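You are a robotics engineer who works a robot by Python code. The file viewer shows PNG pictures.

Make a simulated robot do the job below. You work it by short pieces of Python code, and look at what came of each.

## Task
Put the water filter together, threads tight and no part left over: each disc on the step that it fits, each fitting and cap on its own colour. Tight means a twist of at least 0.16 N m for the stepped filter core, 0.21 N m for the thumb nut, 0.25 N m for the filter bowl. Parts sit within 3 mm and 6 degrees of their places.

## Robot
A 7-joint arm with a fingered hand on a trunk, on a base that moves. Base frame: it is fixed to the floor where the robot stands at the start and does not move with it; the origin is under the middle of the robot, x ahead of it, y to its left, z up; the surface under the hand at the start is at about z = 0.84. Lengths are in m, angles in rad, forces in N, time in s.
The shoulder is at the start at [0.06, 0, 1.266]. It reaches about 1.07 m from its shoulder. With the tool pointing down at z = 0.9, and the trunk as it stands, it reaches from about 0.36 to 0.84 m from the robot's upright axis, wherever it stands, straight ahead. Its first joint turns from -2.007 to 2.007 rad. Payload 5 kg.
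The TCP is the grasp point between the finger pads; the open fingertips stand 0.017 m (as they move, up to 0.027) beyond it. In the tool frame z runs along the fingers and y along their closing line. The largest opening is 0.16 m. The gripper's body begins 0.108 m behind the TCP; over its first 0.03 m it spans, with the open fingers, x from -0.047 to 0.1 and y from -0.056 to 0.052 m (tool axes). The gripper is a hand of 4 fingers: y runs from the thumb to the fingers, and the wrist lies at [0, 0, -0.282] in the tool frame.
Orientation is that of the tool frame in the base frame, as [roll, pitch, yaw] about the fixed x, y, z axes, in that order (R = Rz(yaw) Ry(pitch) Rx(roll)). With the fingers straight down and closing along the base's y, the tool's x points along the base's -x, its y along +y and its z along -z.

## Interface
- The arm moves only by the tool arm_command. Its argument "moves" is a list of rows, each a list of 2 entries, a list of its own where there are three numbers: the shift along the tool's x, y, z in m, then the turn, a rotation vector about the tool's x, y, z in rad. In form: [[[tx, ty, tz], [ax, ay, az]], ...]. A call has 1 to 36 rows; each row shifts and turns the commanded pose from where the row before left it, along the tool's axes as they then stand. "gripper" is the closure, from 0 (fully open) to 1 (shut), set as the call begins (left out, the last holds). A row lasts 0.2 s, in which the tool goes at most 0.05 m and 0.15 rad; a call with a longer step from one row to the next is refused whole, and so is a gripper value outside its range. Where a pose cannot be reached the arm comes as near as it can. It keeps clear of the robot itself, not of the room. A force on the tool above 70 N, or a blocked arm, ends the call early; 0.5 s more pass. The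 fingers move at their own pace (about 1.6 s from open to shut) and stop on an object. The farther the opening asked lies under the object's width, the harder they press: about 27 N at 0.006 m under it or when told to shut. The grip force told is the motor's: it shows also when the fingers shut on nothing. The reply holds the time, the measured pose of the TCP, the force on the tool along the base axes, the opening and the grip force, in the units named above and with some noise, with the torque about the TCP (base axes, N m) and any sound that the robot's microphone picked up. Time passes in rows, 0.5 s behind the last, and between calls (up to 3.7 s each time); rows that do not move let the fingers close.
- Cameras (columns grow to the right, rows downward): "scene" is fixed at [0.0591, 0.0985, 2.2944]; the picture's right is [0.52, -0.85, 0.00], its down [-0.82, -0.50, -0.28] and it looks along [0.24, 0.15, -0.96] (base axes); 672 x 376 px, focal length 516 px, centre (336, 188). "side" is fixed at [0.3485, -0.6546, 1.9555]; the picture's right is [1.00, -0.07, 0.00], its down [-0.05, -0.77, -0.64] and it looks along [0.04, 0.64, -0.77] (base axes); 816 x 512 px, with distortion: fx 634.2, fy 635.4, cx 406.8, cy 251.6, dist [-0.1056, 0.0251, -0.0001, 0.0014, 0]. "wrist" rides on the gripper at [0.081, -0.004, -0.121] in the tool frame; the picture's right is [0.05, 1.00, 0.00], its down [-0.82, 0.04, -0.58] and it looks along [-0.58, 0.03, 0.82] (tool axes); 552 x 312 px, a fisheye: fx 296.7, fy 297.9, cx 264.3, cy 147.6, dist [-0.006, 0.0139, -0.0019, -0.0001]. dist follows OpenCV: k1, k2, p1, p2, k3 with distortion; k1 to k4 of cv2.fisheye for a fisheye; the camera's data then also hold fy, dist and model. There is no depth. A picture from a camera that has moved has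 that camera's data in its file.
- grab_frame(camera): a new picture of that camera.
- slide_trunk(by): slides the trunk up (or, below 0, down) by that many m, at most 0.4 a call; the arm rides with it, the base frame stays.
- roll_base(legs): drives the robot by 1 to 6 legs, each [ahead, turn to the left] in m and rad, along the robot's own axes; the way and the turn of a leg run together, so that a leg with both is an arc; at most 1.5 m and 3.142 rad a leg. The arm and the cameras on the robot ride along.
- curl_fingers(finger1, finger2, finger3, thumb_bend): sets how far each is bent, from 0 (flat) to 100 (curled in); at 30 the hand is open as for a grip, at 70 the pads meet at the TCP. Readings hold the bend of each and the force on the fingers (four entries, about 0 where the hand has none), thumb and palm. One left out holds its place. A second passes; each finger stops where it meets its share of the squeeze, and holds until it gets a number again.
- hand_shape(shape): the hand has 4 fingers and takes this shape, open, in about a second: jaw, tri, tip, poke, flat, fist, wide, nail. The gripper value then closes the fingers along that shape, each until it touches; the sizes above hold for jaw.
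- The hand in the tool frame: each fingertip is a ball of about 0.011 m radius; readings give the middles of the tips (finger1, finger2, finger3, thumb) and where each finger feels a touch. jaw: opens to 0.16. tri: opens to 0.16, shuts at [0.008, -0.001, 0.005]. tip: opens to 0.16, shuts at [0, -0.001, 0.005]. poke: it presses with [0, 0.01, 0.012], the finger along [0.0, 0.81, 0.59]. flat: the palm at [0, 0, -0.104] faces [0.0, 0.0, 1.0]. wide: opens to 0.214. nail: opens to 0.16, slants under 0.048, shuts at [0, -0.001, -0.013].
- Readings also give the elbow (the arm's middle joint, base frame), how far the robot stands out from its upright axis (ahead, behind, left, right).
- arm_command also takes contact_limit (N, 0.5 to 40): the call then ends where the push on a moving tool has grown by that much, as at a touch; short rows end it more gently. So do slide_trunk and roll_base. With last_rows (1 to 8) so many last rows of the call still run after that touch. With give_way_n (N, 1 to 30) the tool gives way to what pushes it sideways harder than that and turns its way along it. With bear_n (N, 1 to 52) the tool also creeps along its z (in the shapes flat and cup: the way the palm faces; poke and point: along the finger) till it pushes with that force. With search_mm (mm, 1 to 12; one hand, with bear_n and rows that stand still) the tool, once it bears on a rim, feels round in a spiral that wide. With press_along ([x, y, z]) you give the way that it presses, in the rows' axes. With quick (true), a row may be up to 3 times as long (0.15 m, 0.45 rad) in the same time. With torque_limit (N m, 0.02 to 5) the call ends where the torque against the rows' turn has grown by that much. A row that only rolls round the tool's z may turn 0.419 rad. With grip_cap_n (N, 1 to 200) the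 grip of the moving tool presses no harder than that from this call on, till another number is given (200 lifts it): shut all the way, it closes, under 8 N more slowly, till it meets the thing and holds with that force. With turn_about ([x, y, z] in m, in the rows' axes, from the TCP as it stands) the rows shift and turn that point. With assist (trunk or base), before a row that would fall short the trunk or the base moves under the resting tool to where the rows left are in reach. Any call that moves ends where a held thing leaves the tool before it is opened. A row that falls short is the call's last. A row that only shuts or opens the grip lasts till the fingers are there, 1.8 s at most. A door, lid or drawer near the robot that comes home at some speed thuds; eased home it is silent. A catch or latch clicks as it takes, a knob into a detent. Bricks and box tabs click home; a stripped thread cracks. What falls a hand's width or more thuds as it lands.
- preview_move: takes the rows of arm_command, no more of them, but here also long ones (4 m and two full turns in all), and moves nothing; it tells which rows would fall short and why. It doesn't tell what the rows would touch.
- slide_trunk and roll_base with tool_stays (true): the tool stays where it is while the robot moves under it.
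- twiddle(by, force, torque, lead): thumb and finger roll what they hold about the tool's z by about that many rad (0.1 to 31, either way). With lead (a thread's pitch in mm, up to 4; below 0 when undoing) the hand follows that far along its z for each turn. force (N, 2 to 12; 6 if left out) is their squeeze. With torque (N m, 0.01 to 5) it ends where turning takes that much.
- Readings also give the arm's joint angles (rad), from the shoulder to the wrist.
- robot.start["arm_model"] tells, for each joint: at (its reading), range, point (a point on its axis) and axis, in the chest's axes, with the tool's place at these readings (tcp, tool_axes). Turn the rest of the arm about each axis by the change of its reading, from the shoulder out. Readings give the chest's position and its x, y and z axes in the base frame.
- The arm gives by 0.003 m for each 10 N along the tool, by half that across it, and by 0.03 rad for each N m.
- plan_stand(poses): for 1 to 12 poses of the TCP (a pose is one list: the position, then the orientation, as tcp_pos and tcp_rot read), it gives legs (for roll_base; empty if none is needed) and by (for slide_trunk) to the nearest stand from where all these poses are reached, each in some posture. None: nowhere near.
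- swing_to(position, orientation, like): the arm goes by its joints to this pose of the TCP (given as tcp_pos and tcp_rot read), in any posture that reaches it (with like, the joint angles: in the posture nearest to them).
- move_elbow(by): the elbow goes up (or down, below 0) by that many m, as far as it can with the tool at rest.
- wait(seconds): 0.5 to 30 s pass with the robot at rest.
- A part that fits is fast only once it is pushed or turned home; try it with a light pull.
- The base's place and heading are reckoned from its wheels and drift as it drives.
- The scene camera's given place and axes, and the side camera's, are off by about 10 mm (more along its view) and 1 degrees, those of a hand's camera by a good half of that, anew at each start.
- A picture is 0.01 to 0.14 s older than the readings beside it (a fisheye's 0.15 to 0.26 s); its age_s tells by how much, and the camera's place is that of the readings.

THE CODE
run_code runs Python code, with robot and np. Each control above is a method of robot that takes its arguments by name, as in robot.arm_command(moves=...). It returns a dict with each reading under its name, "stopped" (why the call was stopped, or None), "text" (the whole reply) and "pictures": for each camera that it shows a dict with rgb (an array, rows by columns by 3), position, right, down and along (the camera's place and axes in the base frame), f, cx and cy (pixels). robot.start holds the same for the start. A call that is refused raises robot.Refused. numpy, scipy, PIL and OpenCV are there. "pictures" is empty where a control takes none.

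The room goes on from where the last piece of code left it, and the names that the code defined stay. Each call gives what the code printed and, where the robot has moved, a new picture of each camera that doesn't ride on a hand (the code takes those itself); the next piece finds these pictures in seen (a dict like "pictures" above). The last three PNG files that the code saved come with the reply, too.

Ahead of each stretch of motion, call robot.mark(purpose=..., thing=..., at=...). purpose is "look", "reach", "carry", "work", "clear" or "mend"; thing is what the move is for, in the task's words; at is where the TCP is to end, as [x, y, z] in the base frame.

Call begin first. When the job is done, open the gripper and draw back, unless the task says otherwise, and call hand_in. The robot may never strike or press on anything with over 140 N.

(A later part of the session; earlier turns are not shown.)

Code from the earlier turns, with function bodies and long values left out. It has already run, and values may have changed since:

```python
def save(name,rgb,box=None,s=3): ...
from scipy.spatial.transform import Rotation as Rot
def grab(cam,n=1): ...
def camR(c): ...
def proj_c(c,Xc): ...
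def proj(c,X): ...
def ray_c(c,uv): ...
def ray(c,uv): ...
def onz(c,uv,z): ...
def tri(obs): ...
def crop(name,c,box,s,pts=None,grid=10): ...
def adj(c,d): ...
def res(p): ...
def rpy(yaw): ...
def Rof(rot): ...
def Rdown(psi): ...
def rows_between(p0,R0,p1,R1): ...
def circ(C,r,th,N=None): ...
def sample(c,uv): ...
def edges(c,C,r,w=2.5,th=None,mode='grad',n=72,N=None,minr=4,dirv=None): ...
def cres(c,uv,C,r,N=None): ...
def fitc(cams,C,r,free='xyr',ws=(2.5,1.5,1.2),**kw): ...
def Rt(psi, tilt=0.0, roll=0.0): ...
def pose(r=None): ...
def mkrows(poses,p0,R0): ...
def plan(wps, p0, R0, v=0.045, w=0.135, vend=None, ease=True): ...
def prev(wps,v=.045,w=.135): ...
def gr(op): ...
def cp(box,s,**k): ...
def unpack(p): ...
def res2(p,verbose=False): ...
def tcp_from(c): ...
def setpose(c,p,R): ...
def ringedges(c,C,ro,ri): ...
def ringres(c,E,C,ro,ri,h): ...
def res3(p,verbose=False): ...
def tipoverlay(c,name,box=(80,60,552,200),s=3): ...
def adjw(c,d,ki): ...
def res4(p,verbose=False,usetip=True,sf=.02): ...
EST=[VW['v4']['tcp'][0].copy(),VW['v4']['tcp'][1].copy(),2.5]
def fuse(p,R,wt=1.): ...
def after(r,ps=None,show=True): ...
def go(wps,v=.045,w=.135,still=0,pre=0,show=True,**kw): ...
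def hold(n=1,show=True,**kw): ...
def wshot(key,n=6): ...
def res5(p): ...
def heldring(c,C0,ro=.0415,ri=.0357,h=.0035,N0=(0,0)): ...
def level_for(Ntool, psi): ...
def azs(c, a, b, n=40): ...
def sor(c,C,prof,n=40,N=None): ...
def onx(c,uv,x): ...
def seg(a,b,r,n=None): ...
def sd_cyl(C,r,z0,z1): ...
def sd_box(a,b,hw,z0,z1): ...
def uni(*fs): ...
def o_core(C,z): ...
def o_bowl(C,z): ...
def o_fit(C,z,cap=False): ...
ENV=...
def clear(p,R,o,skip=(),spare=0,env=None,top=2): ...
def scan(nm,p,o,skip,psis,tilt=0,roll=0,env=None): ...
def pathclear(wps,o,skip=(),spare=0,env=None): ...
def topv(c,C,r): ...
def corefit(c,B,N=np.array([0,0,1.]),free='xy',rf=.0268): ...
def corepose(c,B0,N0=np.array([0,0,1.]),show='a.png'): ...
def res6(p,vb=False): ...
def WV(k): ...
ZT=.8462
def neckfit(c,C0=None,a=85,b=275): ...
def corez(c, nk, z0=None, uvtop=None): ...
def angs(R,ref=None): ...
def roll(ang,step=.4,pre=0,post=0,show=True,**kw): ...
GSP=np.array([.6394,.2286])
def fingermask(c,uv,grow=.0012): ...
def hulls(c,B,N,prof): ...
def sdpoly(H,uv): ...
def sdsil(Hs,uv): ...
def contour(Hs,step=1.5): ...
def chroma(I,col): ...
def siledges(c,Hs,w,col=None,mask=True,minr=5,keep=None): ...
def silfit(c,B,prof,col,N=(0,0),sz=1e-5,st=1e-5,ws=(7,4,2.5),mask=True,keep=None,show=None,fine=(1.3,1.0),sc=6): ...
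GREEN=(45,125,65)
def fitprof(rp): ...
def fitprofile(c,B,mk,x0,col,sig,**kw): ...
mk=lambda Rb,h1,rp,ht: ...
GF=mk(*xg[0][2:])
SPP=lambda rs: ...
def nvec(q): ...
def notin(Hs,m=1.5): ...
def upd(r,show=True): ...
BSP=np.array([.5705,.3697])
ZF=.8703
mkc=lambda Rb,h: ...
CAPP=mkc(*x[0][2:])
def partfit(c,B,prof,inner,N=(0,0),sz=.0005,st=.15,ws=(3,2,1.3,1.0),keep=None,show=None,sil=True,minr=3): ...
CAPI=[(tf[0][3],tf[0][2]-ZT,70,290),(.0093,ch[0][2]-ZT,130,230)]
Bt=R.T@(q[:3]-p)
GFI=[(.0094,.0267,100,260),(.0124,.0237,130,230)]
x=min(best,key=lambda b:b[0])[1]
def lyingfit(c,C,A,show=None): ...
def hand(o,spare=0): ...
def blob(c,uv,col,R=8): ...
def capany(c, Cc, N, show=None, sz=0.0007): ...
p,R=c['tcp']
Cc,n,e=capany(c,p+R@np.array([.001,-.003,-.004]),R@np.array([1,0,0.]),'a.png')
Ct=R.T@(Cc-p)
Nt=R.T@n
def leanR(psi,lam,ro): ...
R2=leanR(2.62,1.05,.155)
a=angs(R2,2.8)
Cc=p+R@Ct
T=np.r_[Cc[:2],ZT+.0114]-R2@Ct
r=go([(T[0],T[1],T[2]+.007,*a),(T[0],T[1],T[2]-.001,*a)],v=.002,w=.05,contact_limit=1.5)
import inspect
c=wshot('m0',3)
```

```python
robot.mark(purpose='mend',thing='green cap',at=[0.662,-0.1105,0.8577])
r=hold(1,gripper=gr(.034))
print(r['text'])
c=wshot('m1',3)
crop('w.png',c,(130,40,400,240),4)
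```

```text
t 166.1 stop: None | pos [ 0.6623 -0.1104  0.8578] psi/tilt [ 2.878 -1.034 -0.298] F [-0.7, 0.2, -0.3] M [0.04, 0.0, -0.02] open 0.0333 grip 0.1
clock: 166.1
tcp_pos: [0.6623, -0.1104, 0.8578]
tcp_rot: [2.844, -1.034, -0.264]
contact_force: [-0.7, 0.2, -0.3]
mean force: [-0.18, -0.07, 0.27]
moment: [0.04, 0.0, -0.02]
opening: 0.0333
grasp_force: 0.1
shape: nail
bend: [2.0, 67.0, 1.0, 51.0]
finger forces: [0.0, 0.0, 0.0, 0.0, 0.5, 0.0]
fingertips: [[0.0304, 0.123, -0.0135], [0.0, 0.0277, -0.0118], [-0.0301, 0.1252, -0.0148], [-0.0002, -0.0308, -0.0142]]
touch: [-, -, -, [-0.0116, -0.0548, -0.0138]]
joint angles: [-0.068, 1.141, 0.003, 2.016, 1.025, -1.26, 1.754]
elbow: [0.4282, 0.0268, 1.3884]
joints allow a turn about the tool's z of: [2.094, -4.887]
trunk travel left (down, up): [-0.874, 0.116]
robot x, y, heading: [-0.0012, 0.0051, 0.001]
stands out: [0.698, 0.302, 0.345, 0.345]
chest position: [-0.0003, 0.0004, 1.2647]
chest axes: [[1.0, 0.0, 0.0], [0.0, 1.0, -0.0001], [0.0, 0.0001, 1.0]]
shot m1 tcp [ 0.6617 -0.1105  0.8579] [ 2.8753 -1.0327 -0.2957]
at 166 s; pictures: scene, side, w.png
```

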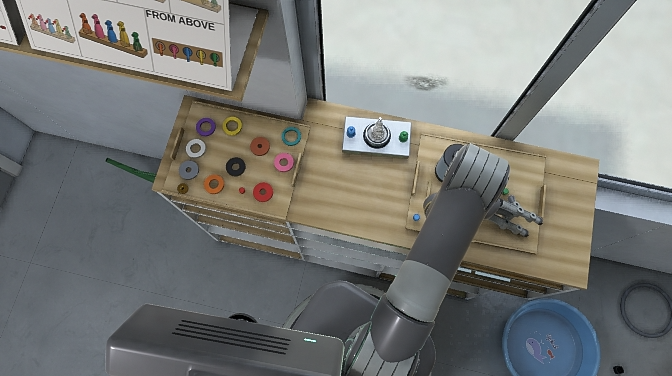

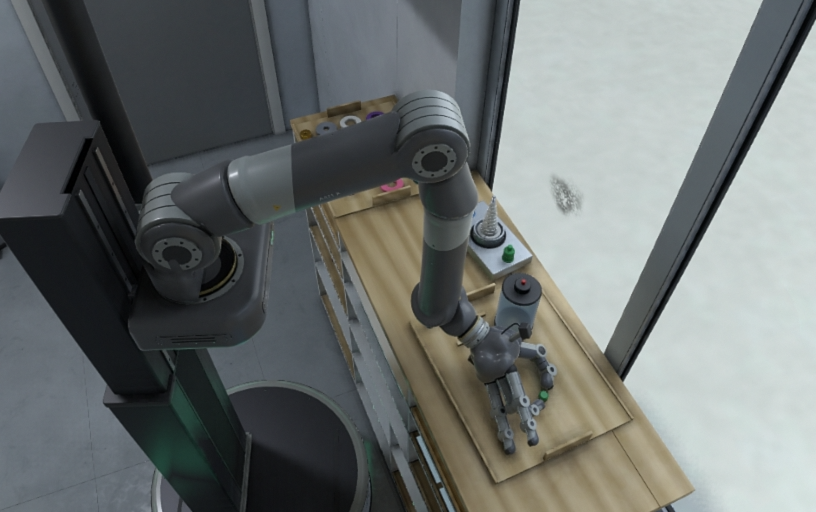

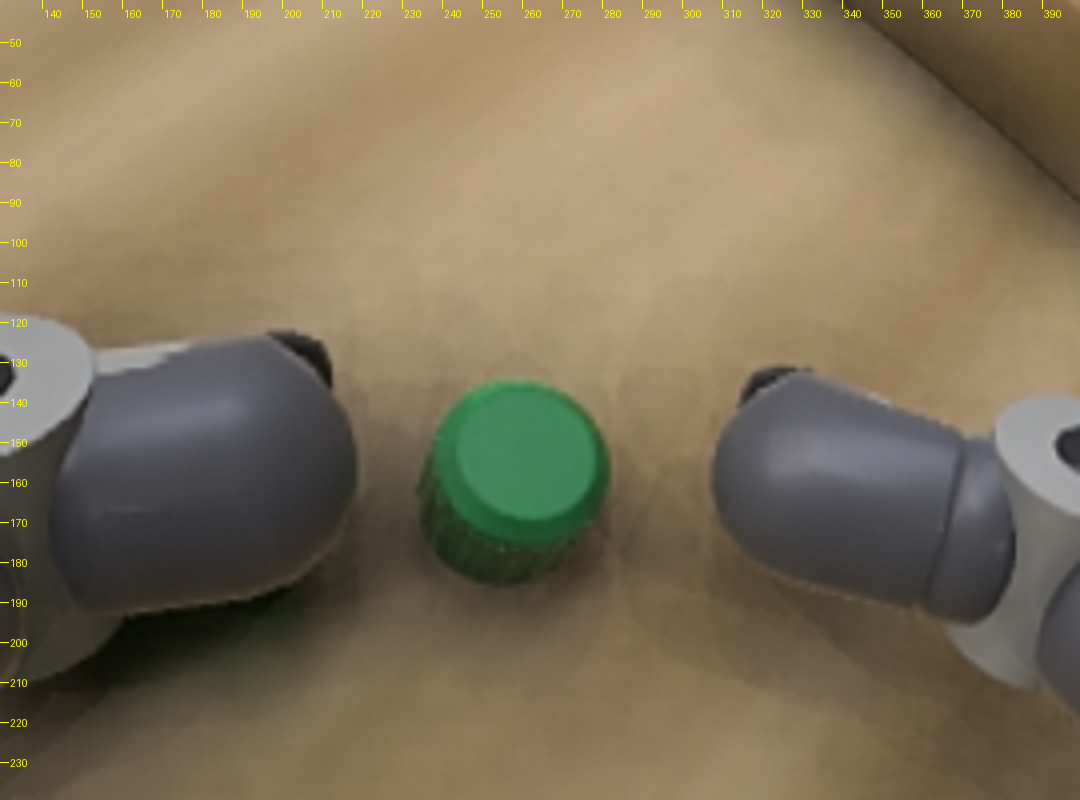

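```python
T=onz(c,(260.5,153.5),ZT+.015);print(T)
print(CAPP,CAPI)
res=silfit(c,np.r_[T[:2],ZT],CAPP,GREEN,show='f.png')
print(res)
import dis
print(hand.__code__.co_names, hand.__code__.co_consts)
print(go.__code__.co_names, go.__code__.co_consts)
```

```text
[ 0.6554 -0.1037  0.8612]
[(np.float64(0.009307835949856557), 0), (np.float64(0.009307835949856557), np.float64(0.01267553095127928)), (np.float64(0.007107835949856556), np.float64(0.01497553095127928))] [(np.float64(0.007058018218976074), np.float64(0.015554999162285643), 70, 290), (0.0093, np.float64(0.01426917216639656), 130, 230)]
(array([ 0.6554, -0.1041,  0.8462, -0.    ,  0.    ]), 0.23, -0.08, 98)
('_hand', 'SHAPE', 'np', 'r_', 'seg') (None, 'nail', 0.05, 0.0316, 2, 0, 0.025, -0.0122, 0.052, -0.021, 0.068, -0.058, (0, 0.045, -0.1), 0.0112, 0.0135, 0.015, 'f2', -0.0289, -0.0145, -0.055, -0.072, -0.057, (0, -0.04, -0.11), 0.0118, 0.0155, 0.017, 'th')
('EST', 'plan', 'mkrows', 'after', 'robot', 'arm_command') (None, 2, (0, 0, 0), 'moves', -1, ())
at 166 s; pictures: f.png
```

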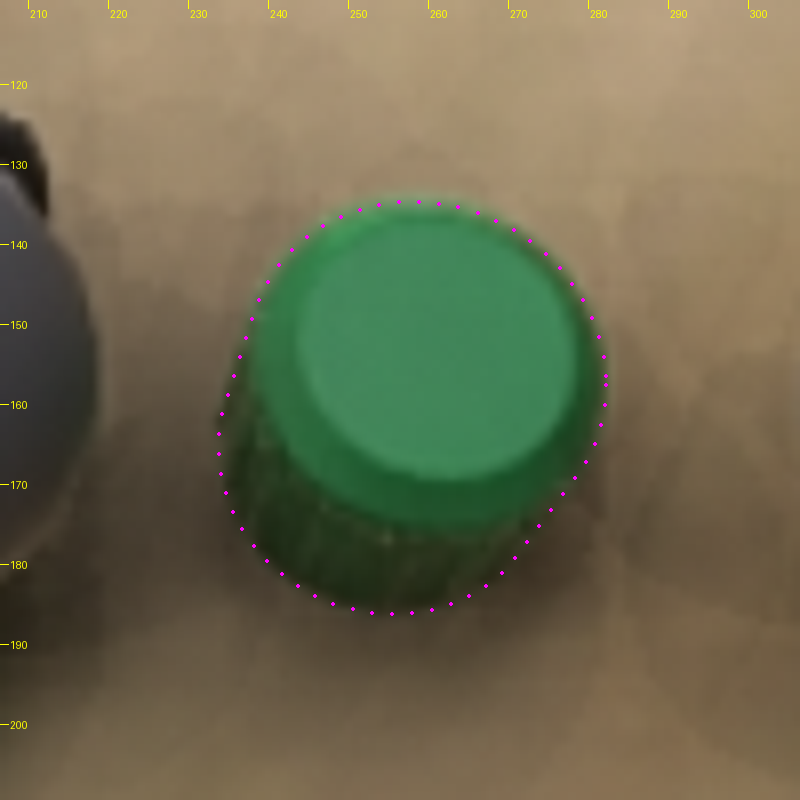

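```python
GC=np.array([0.6554,-0.1041,ZT])
psis=np.arange(0.8,3.0,.2)
scan('pick',GC+[0,0,0.0],0.033,('floor',),psis,0,-0.045)
scan('place',np.r_[GSP[:2],ZF+.027],0.0186,('floor','gfit'),psis,0,0)
scan('bpick',np.array([0.453,0.0757,ZT]),0.03,('floor','bcap'),np.arange(-1,3.2,.2),0,-0.045)
scan('bplace',np.r_[BSP[:2],ZF+.027],0.0186,('floor','bfit'),np.arange(-1,3.2,.2),0,0)
```

```text
-- pick tilt 0
0.8:20.7 f3-bowl/27.8; 1.0:34.9 th-RH2/34.9; 1.2:46 th-RH2/46; 1.4:58.3 th-RH2/58.3; 1.6:60.7 th-mull/60.7; 1.8:56.9 th-mull/56.9; 2.0:56.2 th-mull/56.2; 2.2:45.4 f1-RH2/41; 2.4:24.2 f1-RH2/24.8; 2.6:0.7 f1-RH2/12.3; 2.8:-15.1 f1-RH2/2.9
-- place tilt 0
0.8:-17.5 f3-core/-19.2; 1.0:-10.8 f3-core/-12.3; 1.2:2.9 f3-core/-2.6; 1.4:14.3 f3-core/12.8; 1.6:10.4 th-glass/10.4; 1.8:7.6 th-glass/7.6; 2.0:7.6 th-glass/7.6; 2.2:10.3 th-glass/8.8; 2.4:15.6 th-glass/12.4; 2.6:0.4 f1-bowl/13; 2.8:-10.8 f1-bowl/5.7
-- bpick tilt 0
-1.0:4.8 f2-RH/-1.7; -0.8:-11.4 f3-RH/-1.2; -0.6:1 f3-RH/-12.9; -0.4:17.8 f2-RH/1.9; -0.2:27.8 f2-RH/16.3; -0.0:28.2 th-rail1/28.2; 0.2:22.8 th-rail1/22.8; 0.4:16.5 th-rail2/16.5; 0.6:7.5 th-rail2/7.5; 0.8:2.8 th-rail2/2.8; 1.0:-0.4 th-rail1/-0.4; 1.2:-3.5 th-rail1/-3.5; 1.4:-3.9 th-rail1/-3.9; 1.6:-3.6 th-rail1/-3.6; 1.8:1.6 th-rail1/1.6; 2.0:2.9 th-RH/2.9; 2.2:-6.1 th-RH/-6.1; 2.4:-3.5 th-RH/-3.5; 2.6:4.8 th-RH/4.8; 2.8:16.5 th-RH/16.5; 3.0:28.4 th-RH/28.4
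-- bplace tilt 0
-1.0:-25.1 f3-glass/1.6; -0.8:-22.6 f3-glass/2; -0.6:-15.3 f3-glass/6.3; -0.4:-3.3 f3-glass/14.2; -0.2:12.8 f3-glass/15.9; -0.0:6.8 th-core/6.8; 0.2:-6.4 th-core/-6.4; 0.4:-15.5 th-core/-15.5; 0.6:-11.9 th-core/-11.9; 0.8:-0.2 th-core/-0.2; 1.0:12.4 th-core/12.4; 1.2:17.8 th-neck/17.8; 1.4:22.6 palm-core/22.6; 1.6:17.1 cam-core/17.1; 1.8:8.1 cam-core/8.1; 2.0:6 cam-core/6; 2.2:9.9 cam-core/9.9; 2.4:20.1 cam-core/20.1; 2.6:17.4 f1-core/16.2; 2.8:6.8 f1-core/1.3; 3.0:-6.9 f1-core/-8.7
at 166 s; pictures: none, as the robot has not moved
```

```python
psi=1.9;Rp=Rt(psi,0,-0.045)
P=GC+0.0013*Rp[:,1]
wps=[(0.6612,-0.110,0.873,2.86,-1.0,-0.29),(0.658,-0.106,0.882,2.45,-0.55,-0.17),(P[0],P[1],0.870,psi,0,-0.045)]
print(pathclear(wps,0.033,()))
print(prev(wps))
```

```text
((2.7, 'palm', 'bowl'), array([ 0.658, -0.106,  0.882]))
12 every row is in reach
None
at 166 s; pictures: scene, side
```

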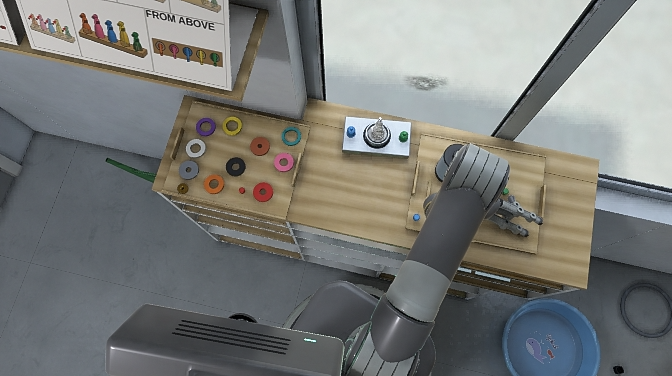

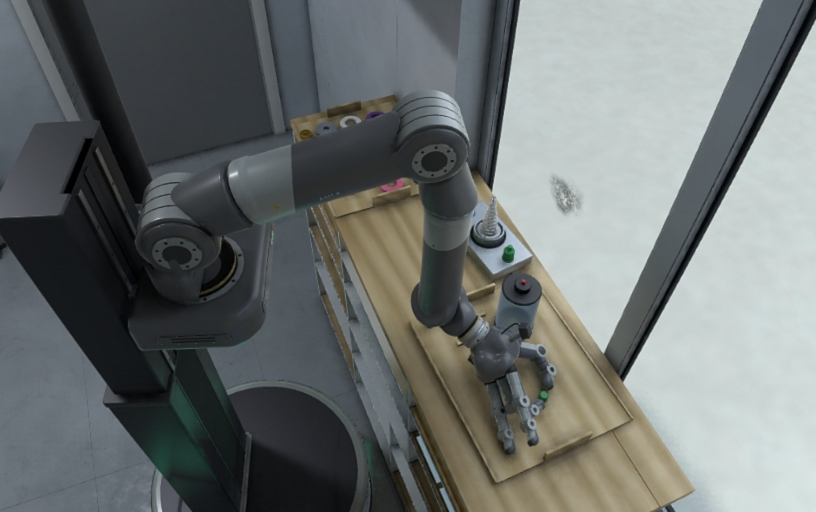

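```python
for mid in [(2.75,-0.55,-0.13),(2.8,-0.5,-0.1),(2.65,-0.4,-0.1),(2.6,-0.25,-0.07)]:
    wps=[(0.6612,-0.110,0.873,2.86,-0.98,-0.28),(0.658,-0.106,0.884)+mid,(P[0],P[1],0.870,psi,0,-0.045)]
    print(mid,pathclear(wps,0.033,('floor',)),pathclear(wps[1:2],0.033,('floor',)))
print(clear(EST[0],EST[1],0.033,('floor',)))
```

```text
(2.75, -0.55, -0.13) ((25.4, 'palm', 'bowl'), array([ 0.661, -0.11 ,  0.874])) ((26.0, 'palm', 'bowl'), array([ 0.661, -0.11 ,  0.859]))
(2.8, -0.5, -0.1) ((25.5, 'palm', 'bowl'), array([ 0.661, -0.11 ,  0.873])) ((26.4, 'palm', 'bowl'), array([ 0.661, -0.11 ,  0.859]))
(2.65, -0.4, -0.1) ((25.3, 'palm', 'bowl'), array([ 0.661, -0.11 ,  0.875])) ((24.8, 'palm', 'bowl'), array([ 0.661, -0.11 ,  0.863]))
(2.6, -0.25, -0.07) ((25.2, 'palm', 'bowl'), array([ 0.661, -0.11 ,  0.875])) ((24.6, 'palm', 'bowl'), array([ 0.661, -0.11 ,  0.862]))
[(26.1, 'palm', 'bowl'), (29.8, 'th', 'bowl')]
at 166 s; pictures: none, as the robot has not moved
```

```python
wps=[(0.6612,-0.110,0.873,2.86,-0.98,-0.28),(0.658,-0.106,0.884,2.65,-0.4,-0.1),(P[0],P[1],0.870,psi,0,-0.045)]
robot.mark(purpose='mend',thing='green cap',at=[float(P[0]),float(P[1]),0.870])
r=go(wps,still=1)
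print(r['joint angles'] if 'joint angles' in r else [l for l in r['text'].split('\n') if 'joint' in l or 'elbow' in l or 'tips' in l])
c=wshot('m2',4)
res=silfit(c,GC,CAPP,GREEN,show='f.png');print(res)
crop('w.png',c,(0,0,552,312),2)
```

```text
t 169.7 stop: None | pos [ 0.6553 -0.1048  0.8698] psi/tilt [ 1.9   -0.005 -0.05 ] F [0.0, -0.4, 0.2] M [-0.02, 0.0, 0.07] open 0.0334 grip 0.0
[0.529, 1.089, 0.541, 1.494, 2.665, -0.949, 0.236]
shot m2 tcp [ 0.6552 -0.1051  0.8696] [ 1.899  -0.0046 -0.0494]
(array([ 0.6571, -0.1031,  0.8462, -0.    , -0.    ]), 0.18, 0.0, 91)
at 170 s; pictures: scene, side, f.png, w.png
```

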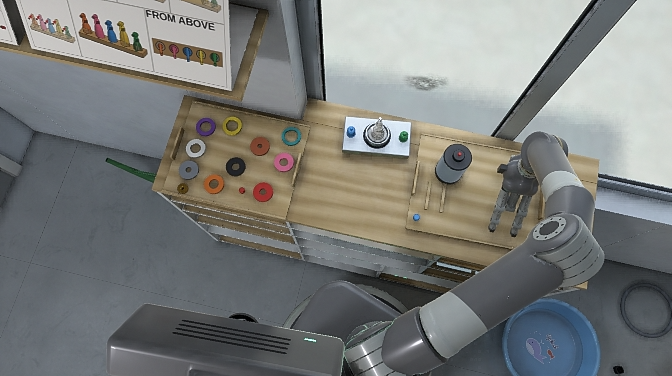

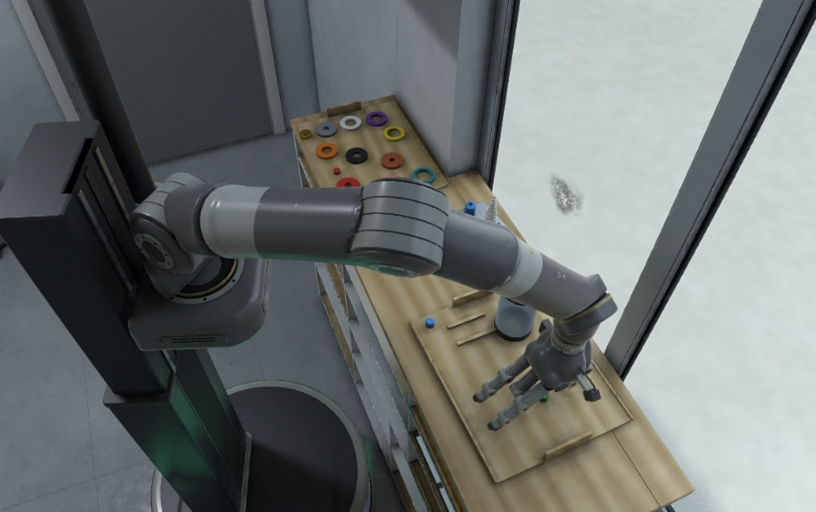

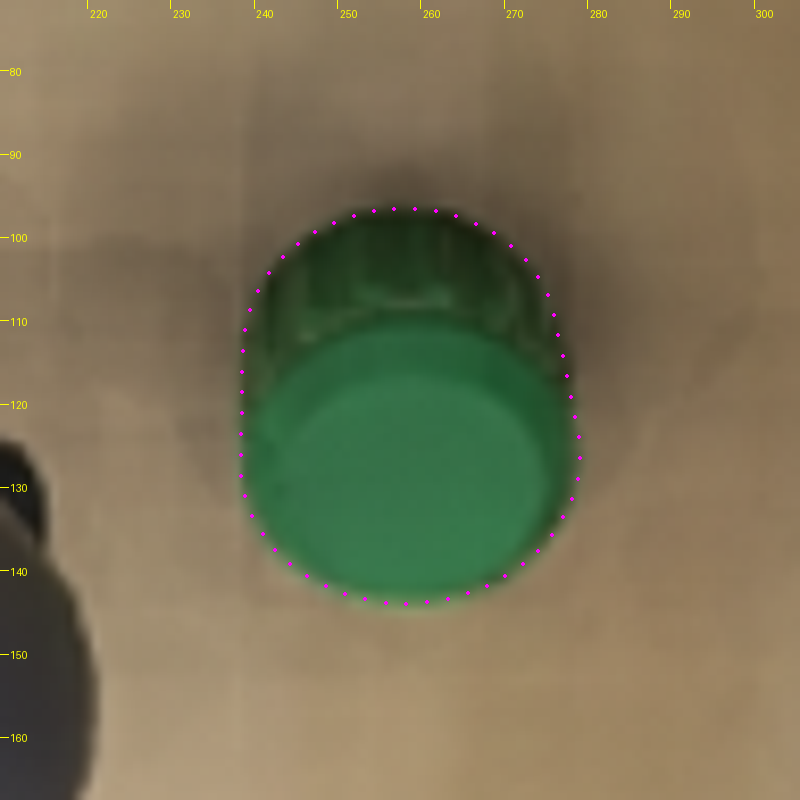

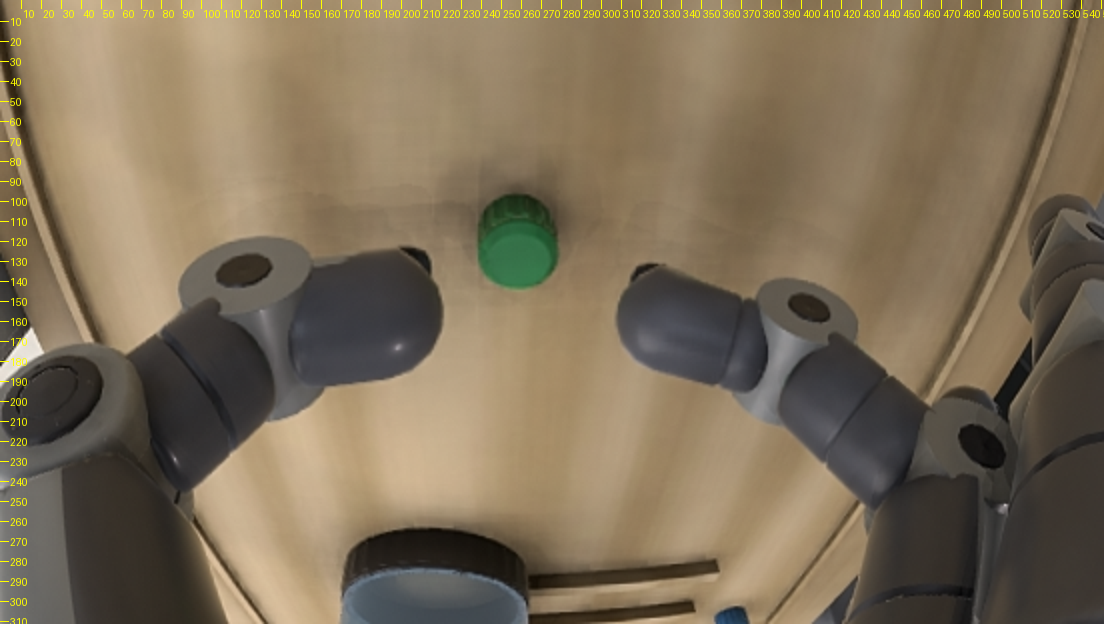

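```python
GC=res[0][:3].copy()
P=GC+0.0013*Rp[:,1]
robot.mark(purpose='mend',thing='green cap',at=[float(P[0]),float(P[1]),ZT])
r=go([(P[0],P[1],0.860,psi,0,-0.045),(P[0],P[1],ZT+0.003,psi,0,-0.045)],v=0.012,gripper=gr(.027),still=1)
c=wshot('m3',3)
res=silfit(c,GC,CAPP,GREEN);print(res)
print('cap in tool',c['tcp'],)
print([l for l in r['text'].split('\n') if 'allow' in l or 'elbow' in l or 'tips' in l])
crop('w.png',c,(130,60,400,240),4)
for j in robot.start['arm_model']['joints'] if 'joints' in robot.start['arm_model'] else []: print(j['range'])
```

```text
t 171.0 stop: None | pos [ 0.6546 -0.1053  0.8492] psi/tilt [ 1.901  0.005 -0.047] F [0.1, 0.4, -0.1] M [0.0, 0.01, -0.01] open 0.0262 grip 0.1
shot m3 tcp [ 0.6548 -0.1042  0.849 ] [ 1.9005  0.0046 -0.0462]
(array([ 0.6559, -0.1036,  0.8462, -0.    ,  0.    ]), 0.26, 0.16, 99)
cap in tool (array([ 0.6548, -0.1042,  0.849 ]), array([[ 0.3238, -0.945 , -0.0452],
       [-0.9461, -0.3237, -0.0106],
       [-0.0046,  0.0462, -0.9989]]))
['fingertips: [[0.0297, 0.1215, -0.0111], [0.0004, 0.0237, -0.0111], [-0.0298, 0.1229, -0.0138], [-0.0002, -0.027, -0.0137]]', 'elbow: [0.3806, -0.1821, 1.3887]', "joints allow a turn about the tool's z of: [2.967, -3.84]"]
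at 171 s; pictures: scene, side, w.png
```

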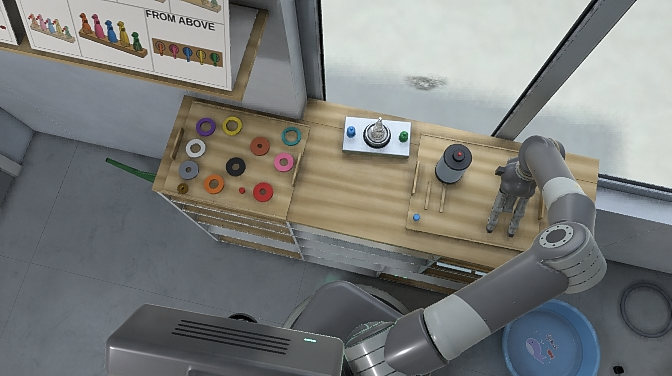

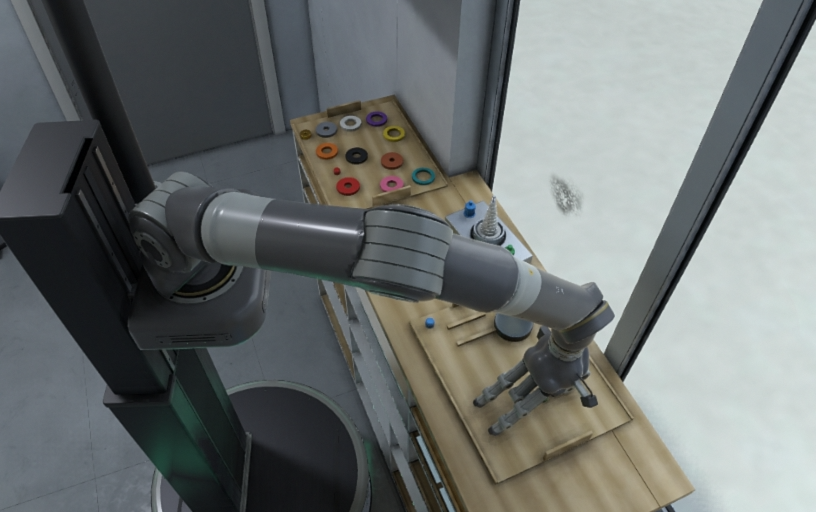

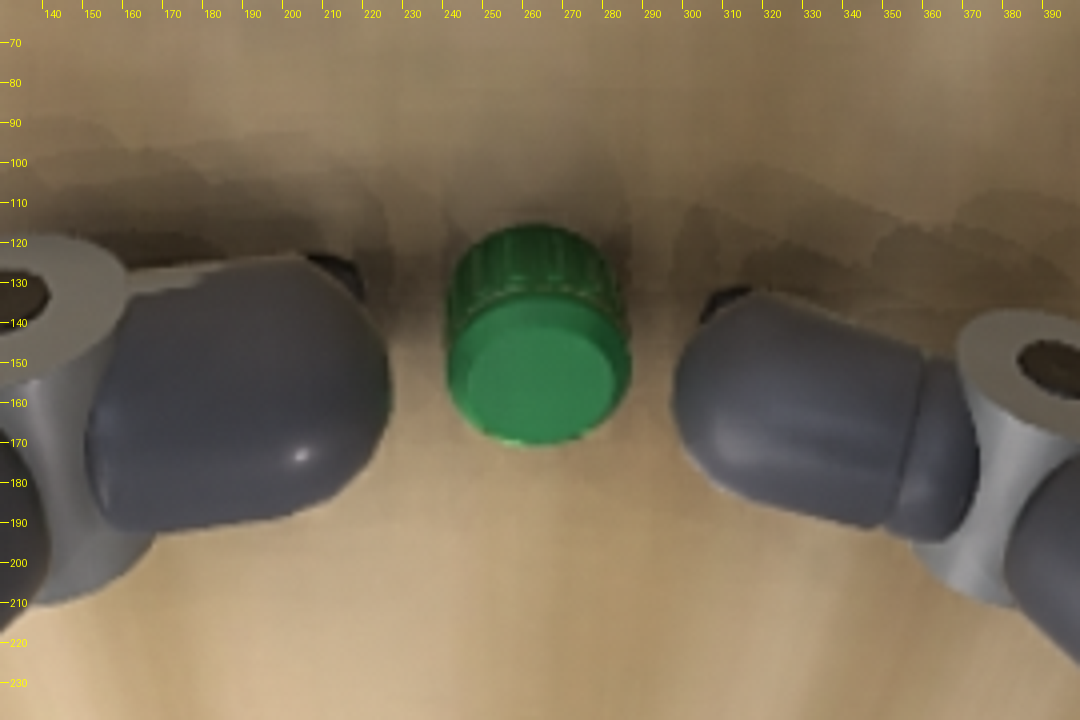

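```python
r=hold(4,bear_n=3)
print([l for l in r['text'].split('\n') if 'finger' in l or 'touch' in l or 'mean' in l])
r=hold(7,gripper=1,grip_cap_n=5,bear_n=3)
print([l for l in r['text'].split('\n') if 'finger' in l or 'touch' in l or 'mean' in l or 'bend' in l])
if r['grasp_force']>2:
    r=after(robot.arm_command(moves=[[[0,0,-0.006],[0,0,0]]]*3+[[[0,0,0],[0,0,0]]]))
    print([l for l in r['text'].split('\n') if 'finger' in l or 'touch' in l or 'mean' in l or 'bend' in l])
c=wshot('m4',3)
crop('w.png',c,(130,60,400,240),4)
```

```text
t 172.1 stop: None | pos [ 0.6548 -0.1046  0.8451] psi/tilt [ 1.9    0.004 -0.047] F [0.3, -0.1, 1.5] M [-0.01, -0.05, 0.03] open 0.0276 grip 0.1
['mean force: [-0.02, -0.21, 0.3]', 'finger forces: [0.1, 0.1, 0.0, 0.0, 1.6, 0.1]', 'fingertips: [[0.0305, 0.1241, -0.0143], [0.0003, 0.0241, -0.0118], [-0.0295, 0.1216, -0.0133], [0.0005, -0.0257, -0.0138]]', 'touch: [-, -, -, [-0.0009, -0.0272, -0.0021]]']
t 174.8 stop: None | pos [ 0.6547 -0.1063  0.847 ] psi/tilt [ 1.9    0.001 -0.064] F [-2.5, -0.6, 5.3] M [-0.22, 0.55, 0.0] open 0.0134 grip 5.5
['mean force: [-1.46, -0.41, 4.41]', 'bend: [19.0, 72.0, 18.0, 56.0]', 'finger forces: [2.8, 4.1, 2.6, 0.1, 4.0, 0.0]', 'fingertips: [[0.0299, 0.1053, -0.0004], [0.0002, 0.0165, -0.0118], [-0.0299, 0.1057, -0.0007], [-0.0001, -0.0206, -0.0142]]', 'touch: [[0.03, 0.1042, 0.0084], [0.0009, 0.0072, -0.012], [-0.0302, 0.1054, 0.008], [0.0007, -0.0101, -0.0125]]']
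t 175.8 stop: None | pos [ 0.6561 -0.1051  0.8627] psi/tilt [ 1.901  0.004 -0.047] F [-0.3, -0.2, 0.5] M [0.01, 0.01, -0.01] open 0.0134 grip 5.1
['bend: [23.0, 72.0, 22.0, 56.0]', 'finger forces: [0.0, 4.1, 0.0, 0.1, 3.9, 0.1]', 'fingertips: [[0.0291, 0.1002, 0.0018], [0.0002, 0.0165, -0.0118], [-0.0303, 0.1008, 0.0026], [-0.0001, -0.0206, -0.0142]]', 'touch: [-, [0.001, 0.0073, -0.0123], -, [0.0011, -0.0104, -0.0136]]']
shot m4 tcp [ 0.6558 -0.1041  0.8631] [ 1.8999  0.0053 -0.0472]
at 176 s; pictures: scene, side, w.png
```

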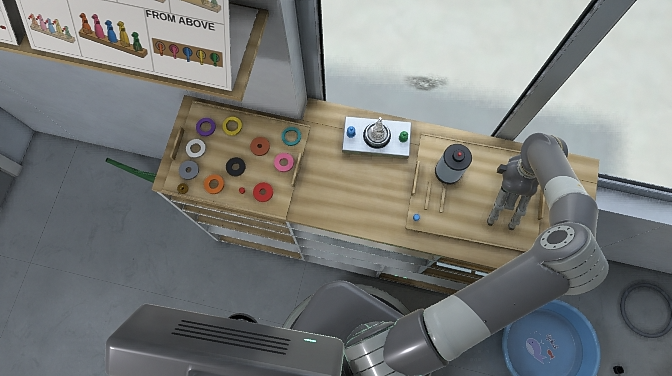

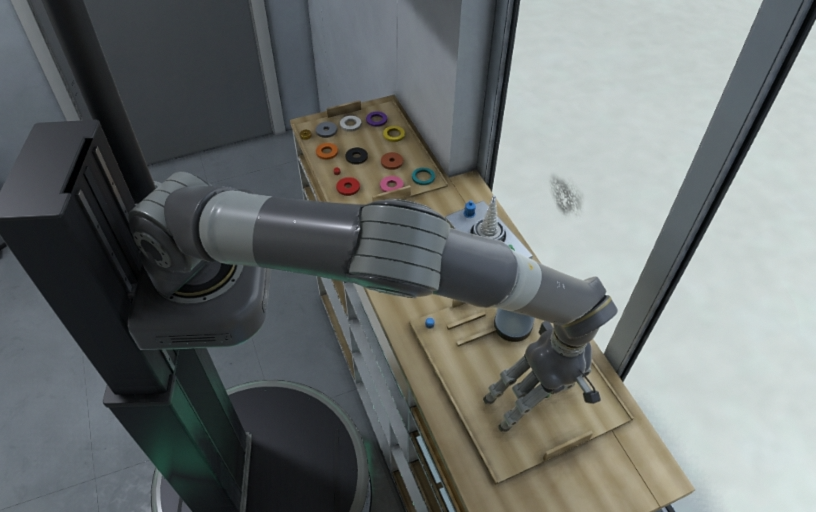

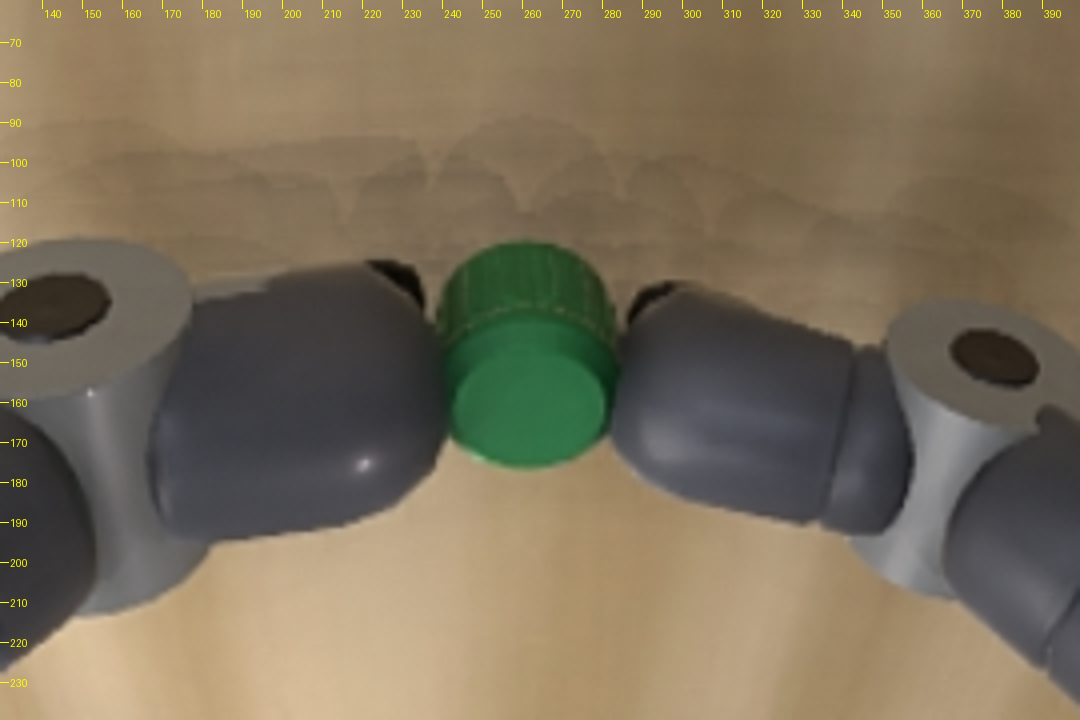

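```python
p,R=c['tcp']
B0=p+R@np.array([0,-0.0014,-0.001])
res=partfit(c,B0,CAPP,CAPI,sz=0.001,show='f.png');print(res)
x=res[0];Bt=R.T@(x[:3]-p);Nt=R.T@nvec(x[3:5]);print('Bt',Bt,'Nt',Nt)
print(level_for(Nt,1.5))
```

```text
(array([ 0.6582, -0.1038,  0.865 ,  0.0269, -0.0089]), 0.19, 65, [12, 12])
Traceback (most recent call last):
  File "code88", line 4, in <module>
    x=res[0];Bt=R.T@(x[:3]-p);Nt=R.T@nvec(x[3:5]);print('Bt',Bt,'Nt',Nt)
                                 ~~~^~~~~~~~~~~~~
ValueError: matmul: Input operand 1 has a mismatch in its core dimension 0, with gufunc signature (n?,k),(k,m?)->(n?,m?) (size 1 is different from 3)
at 176 s; pictures: f.png
```

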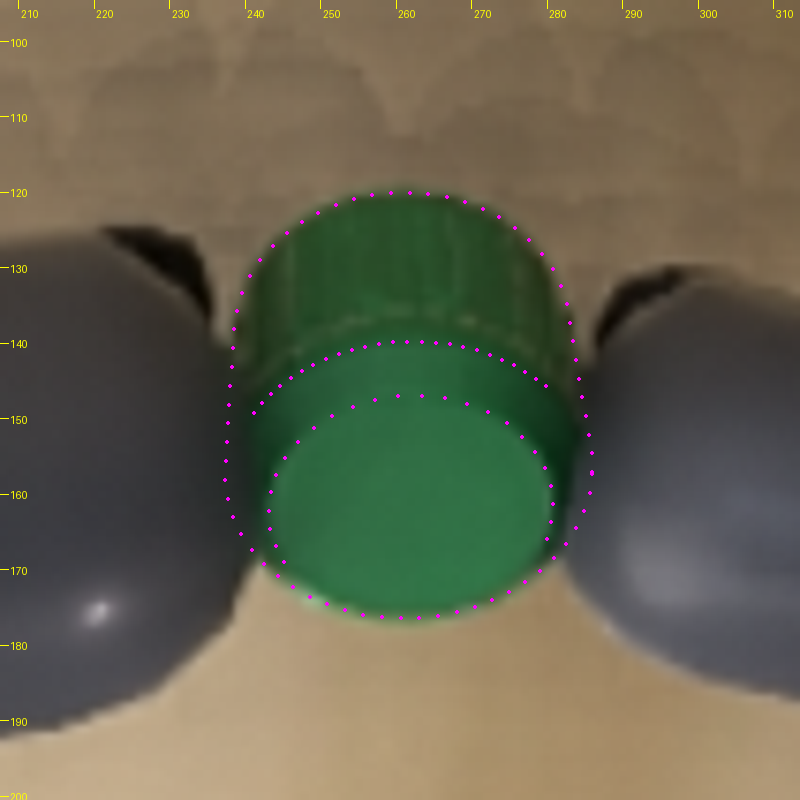

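```python
Bt=R.T@(x[:3]-p);Nt=R.T@np.ravel(nvec(x[3:5]));print('Bt',Bt,'Nt',Nt)
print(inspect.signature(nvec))
```

```text
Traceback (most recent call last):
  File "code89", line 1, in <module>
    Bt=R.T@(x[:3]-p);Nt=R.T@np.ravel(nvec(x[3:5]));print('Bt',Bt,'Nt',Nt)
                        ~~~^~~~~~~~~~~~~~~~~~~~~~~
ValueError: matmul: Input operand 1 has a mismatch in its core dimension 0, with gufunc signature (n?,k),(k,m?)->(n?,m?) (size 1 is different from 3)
at 176 s; pictures: none, as the robot has not moved
```

```python
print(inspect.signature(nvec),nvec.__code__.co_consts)
def NV(a): 
    v=np.array([a[0],a[1],1.]);return v/np.linalg.norm(v)
Bt=R.T@(x[:3]-p);Nt=R.T@NV(x[3:5]);print('Bt',Bt,'Nt',Nt)
print(level_for(Nt,1.5))
psi=1.5
wps=[(0.658,-0.098,0.95,1.8,0,-.04),(0.652,-0.05,1.03,1.68,0,-.03),(0.643,0.06,1.045,1.55,0,-.03),(0.64,0.17,1.025,1.5,0,-.025),(0.639,0.222,0.97,1.5,0,-.022),(0.639,0.229,0.925,1.5,0,-.022)]
print(pathclear(wps,0.0134,('floor',),spare=1))
prev(wps)
```

```text
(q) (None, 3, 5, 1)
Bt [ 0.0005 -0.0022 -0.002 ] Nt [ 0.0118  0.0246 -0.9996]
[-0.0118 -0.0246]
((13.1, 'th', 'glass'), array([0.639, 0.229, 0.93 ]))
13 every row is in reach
at 176 s; pictures: scene, side
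```

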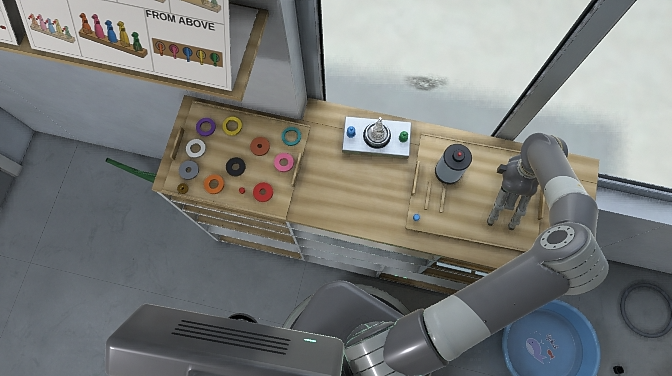

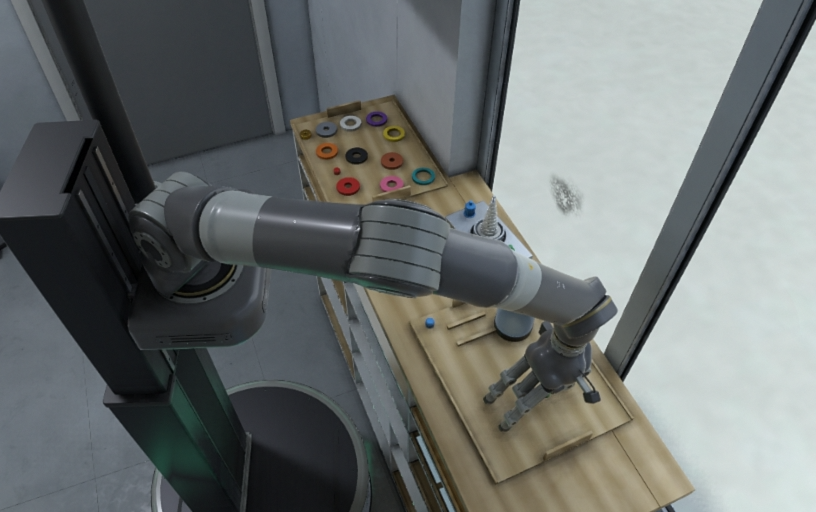

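```python
Rq=Rt(1.5,-0.01,-0.024)
P=np.r_[GSP[:2],0.927]-Rq@Bt
wps=[(0.657,-0.098,0.95,1.8,0,-.04),(0.648,-0.05,1.03,1.68,0,-.03),(0.636,0.06,1.045,1.55,0,-.03),(0.632,0.17,1.025,1.5,-.01,-.025),(0.635,0.220,0.975,1.5,-.01,-.024),(P[0],P[1],P[2],1.5,-.01,-.024)]
print(P,pathclear(wps,0.0134,('floor',),spare=1))
robot.mark(purpose='carry',thing='green cap',at=[float(P[0]),float(P[1]),0.896])
r=go(wps,v=0.036,still=1)
print(r['joint angles'],r['elbow'],[l for l in r['text'].split('\n') if 'finger' in l or 'touch' in l or 'bend' in l])
c=wshot('g5',4)
crop('w.png',c,(160,20,370,200),5)
```

```text
[0.6372 0.2292 0.9251] ((14.4, 'th', 'glass'), array([0.637, 0.229, 0.925]))
t 179.4 stop: None | pos [0.6358 0.2292 0.9248] psi/tilt [ 1.507 -0.01  -0.025] F [0.0, 0.2, -0.5] M [0.0, -0.01, 0.03] open 0.0133 grip 5.4
[0.141, 1.119, 0.815, 1.477, 2.545, -1.152, 1.316] [0.4197, -0.0218, 1.4136] ['bend: [23.0, 72.0, 22.0, 56.0]', 'finger forces: [0.0, 3.8, 0.0, 0.0, 3.7, 0.0]', 'fingertips: [[0.0291, 0.1002, 0.0018], [0.0002, 0.0165, -0.0118], [-0.0303, 0.1008, 0.0026], [-0.0001, -0.0206, -0.0142]]', 'touch: [-, [0.0013, 0.0064, -0.012], -, [0.0008, -0.0111, -0.0132]]']
shot g5 tcp [0.6362 0.2292 0.9247] [ 1.5057 -0.0109 -0.0238]
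at 179 s; pictures: scene, side, w.png
```

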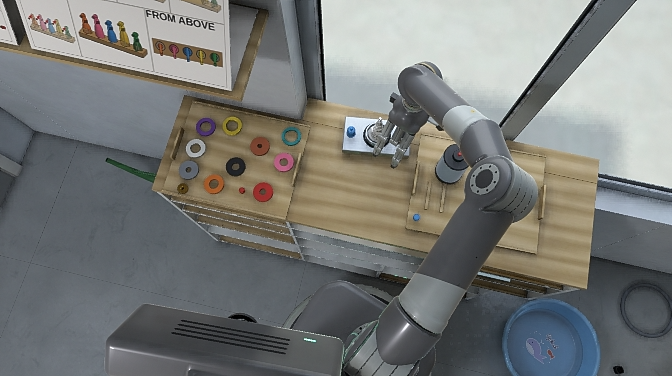

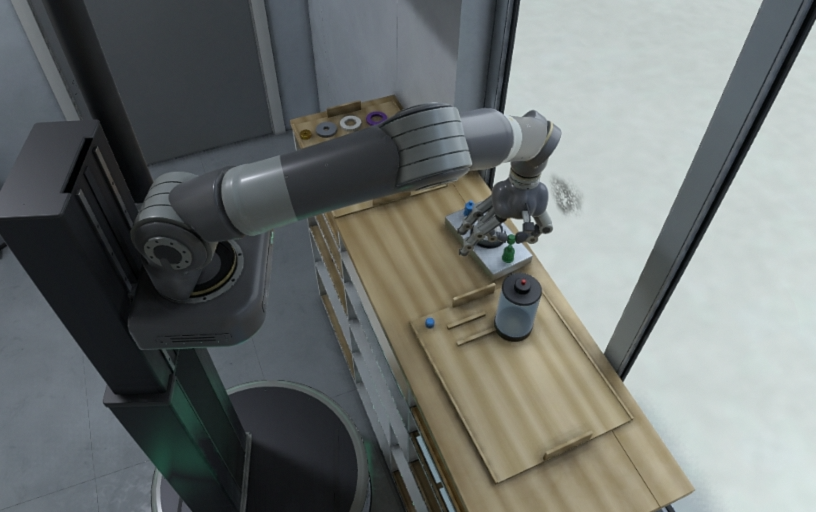

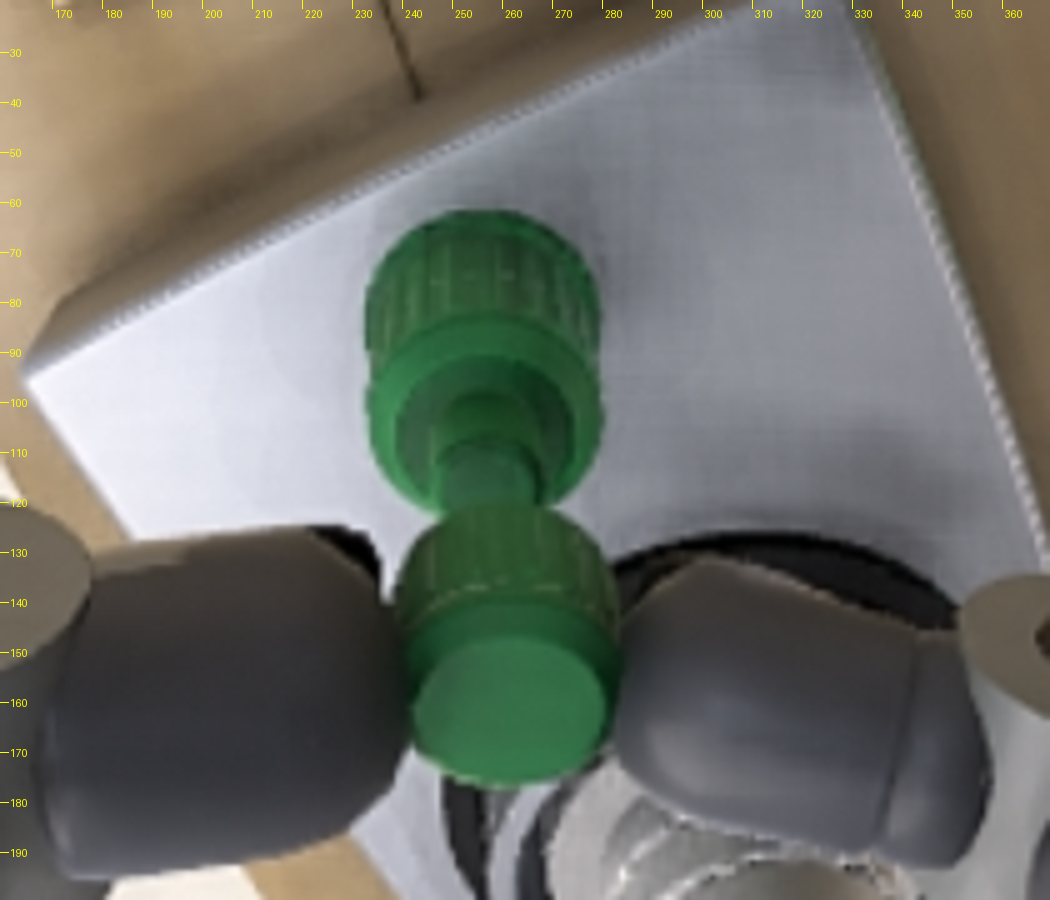

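```python
p,R=c['tcp']
print(GF,GFI)
rc=partfit(c,p+R@Bt,CAPP,CAPI,sz=0.0003,keep=lambda uv:uv[...,1]>128,show='f.png');print(rc)
rf=partfit(c,np.r_[GSP[:2],ZF],GF,GFI,sz=1e-5,st=1e-4,keep=lambda uv:uv[...,1]<116,show='f2.png');print(rf)
```

```text
[(np.float64(0.012407733837861012), 0), (np.float64(0.012407733837861012), np.float64(0.023686724504410058)), (np.float64(0.009407733837861011), np.float64(0.026686724504410057)), (np.float64(0.0054238412525827485), np.float64(0.026686724504410057)), (np.float64(0.0054238412525827485), np.float64(0.0380376252401251)), (np.float64(0.0044238412525827485), np.float64(0.0390376252401251))] [(0.0094, 0.0267, 100, 260), (0.0124, 0.0237, 130, 230)]
Traceback (most recent call last):
  File "code92", line 3, in <module>
    rc=partfit(c,p+R@Bt,CAPP,CAPI,sz=0.0003,keep=lambda uv:uv[...,1]>128,show='f.png');print(rc)
  File "code65", line 5, in partfit
    Nn=nvec(q);E=siledges(c,hulls(c,q[:3],Nn,prof),w,None,True,keep=keep) if sil else np.zeros((0,2));EI=[]
                 ~~~~~~~~^^^^^^^^^^^^^^^^^^^^^^^^^^^^^^^^^^^^^^^^^^^^^^^^
  File "code50", line 29, in siledges
    if keep is not None: ok&=keep(P,Nn)
                             ~~~~^^^^^^
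TypeError: <lambda>() takes 1 positional argument but 2 were given
at 179 s; pictures: none, as the robot has not moved
```

```python
rc=partfit(c,p+R@Bt,CAPP,CAPI,sz=0.0003,keep=lambda uv,n:uv[...,1]>126,show='f.png');print(rc)
rf=partfit(c,np.r_[GSP[:2],ZF],GF,GFI,sz=1e-5,st=1e-4,keep=lambda uv,n:uv[...,1]<116,show='f2.png');print(rf)
print(R.T@(rc[0][:3]-p))
```

```text
(array([ 0.6385,  0.2288,  0.9266,  0.0023, -0.008 ]), 0.23, 38, [17, 9])
(array([0.6398, 0.229 , 0.8703, 0.    , 0.    ]), 0.34, 48, [26, 13])
[ 0.0003 -0.0023 -0.0019]
at 179 s; pictures: f.png, f2.png
```

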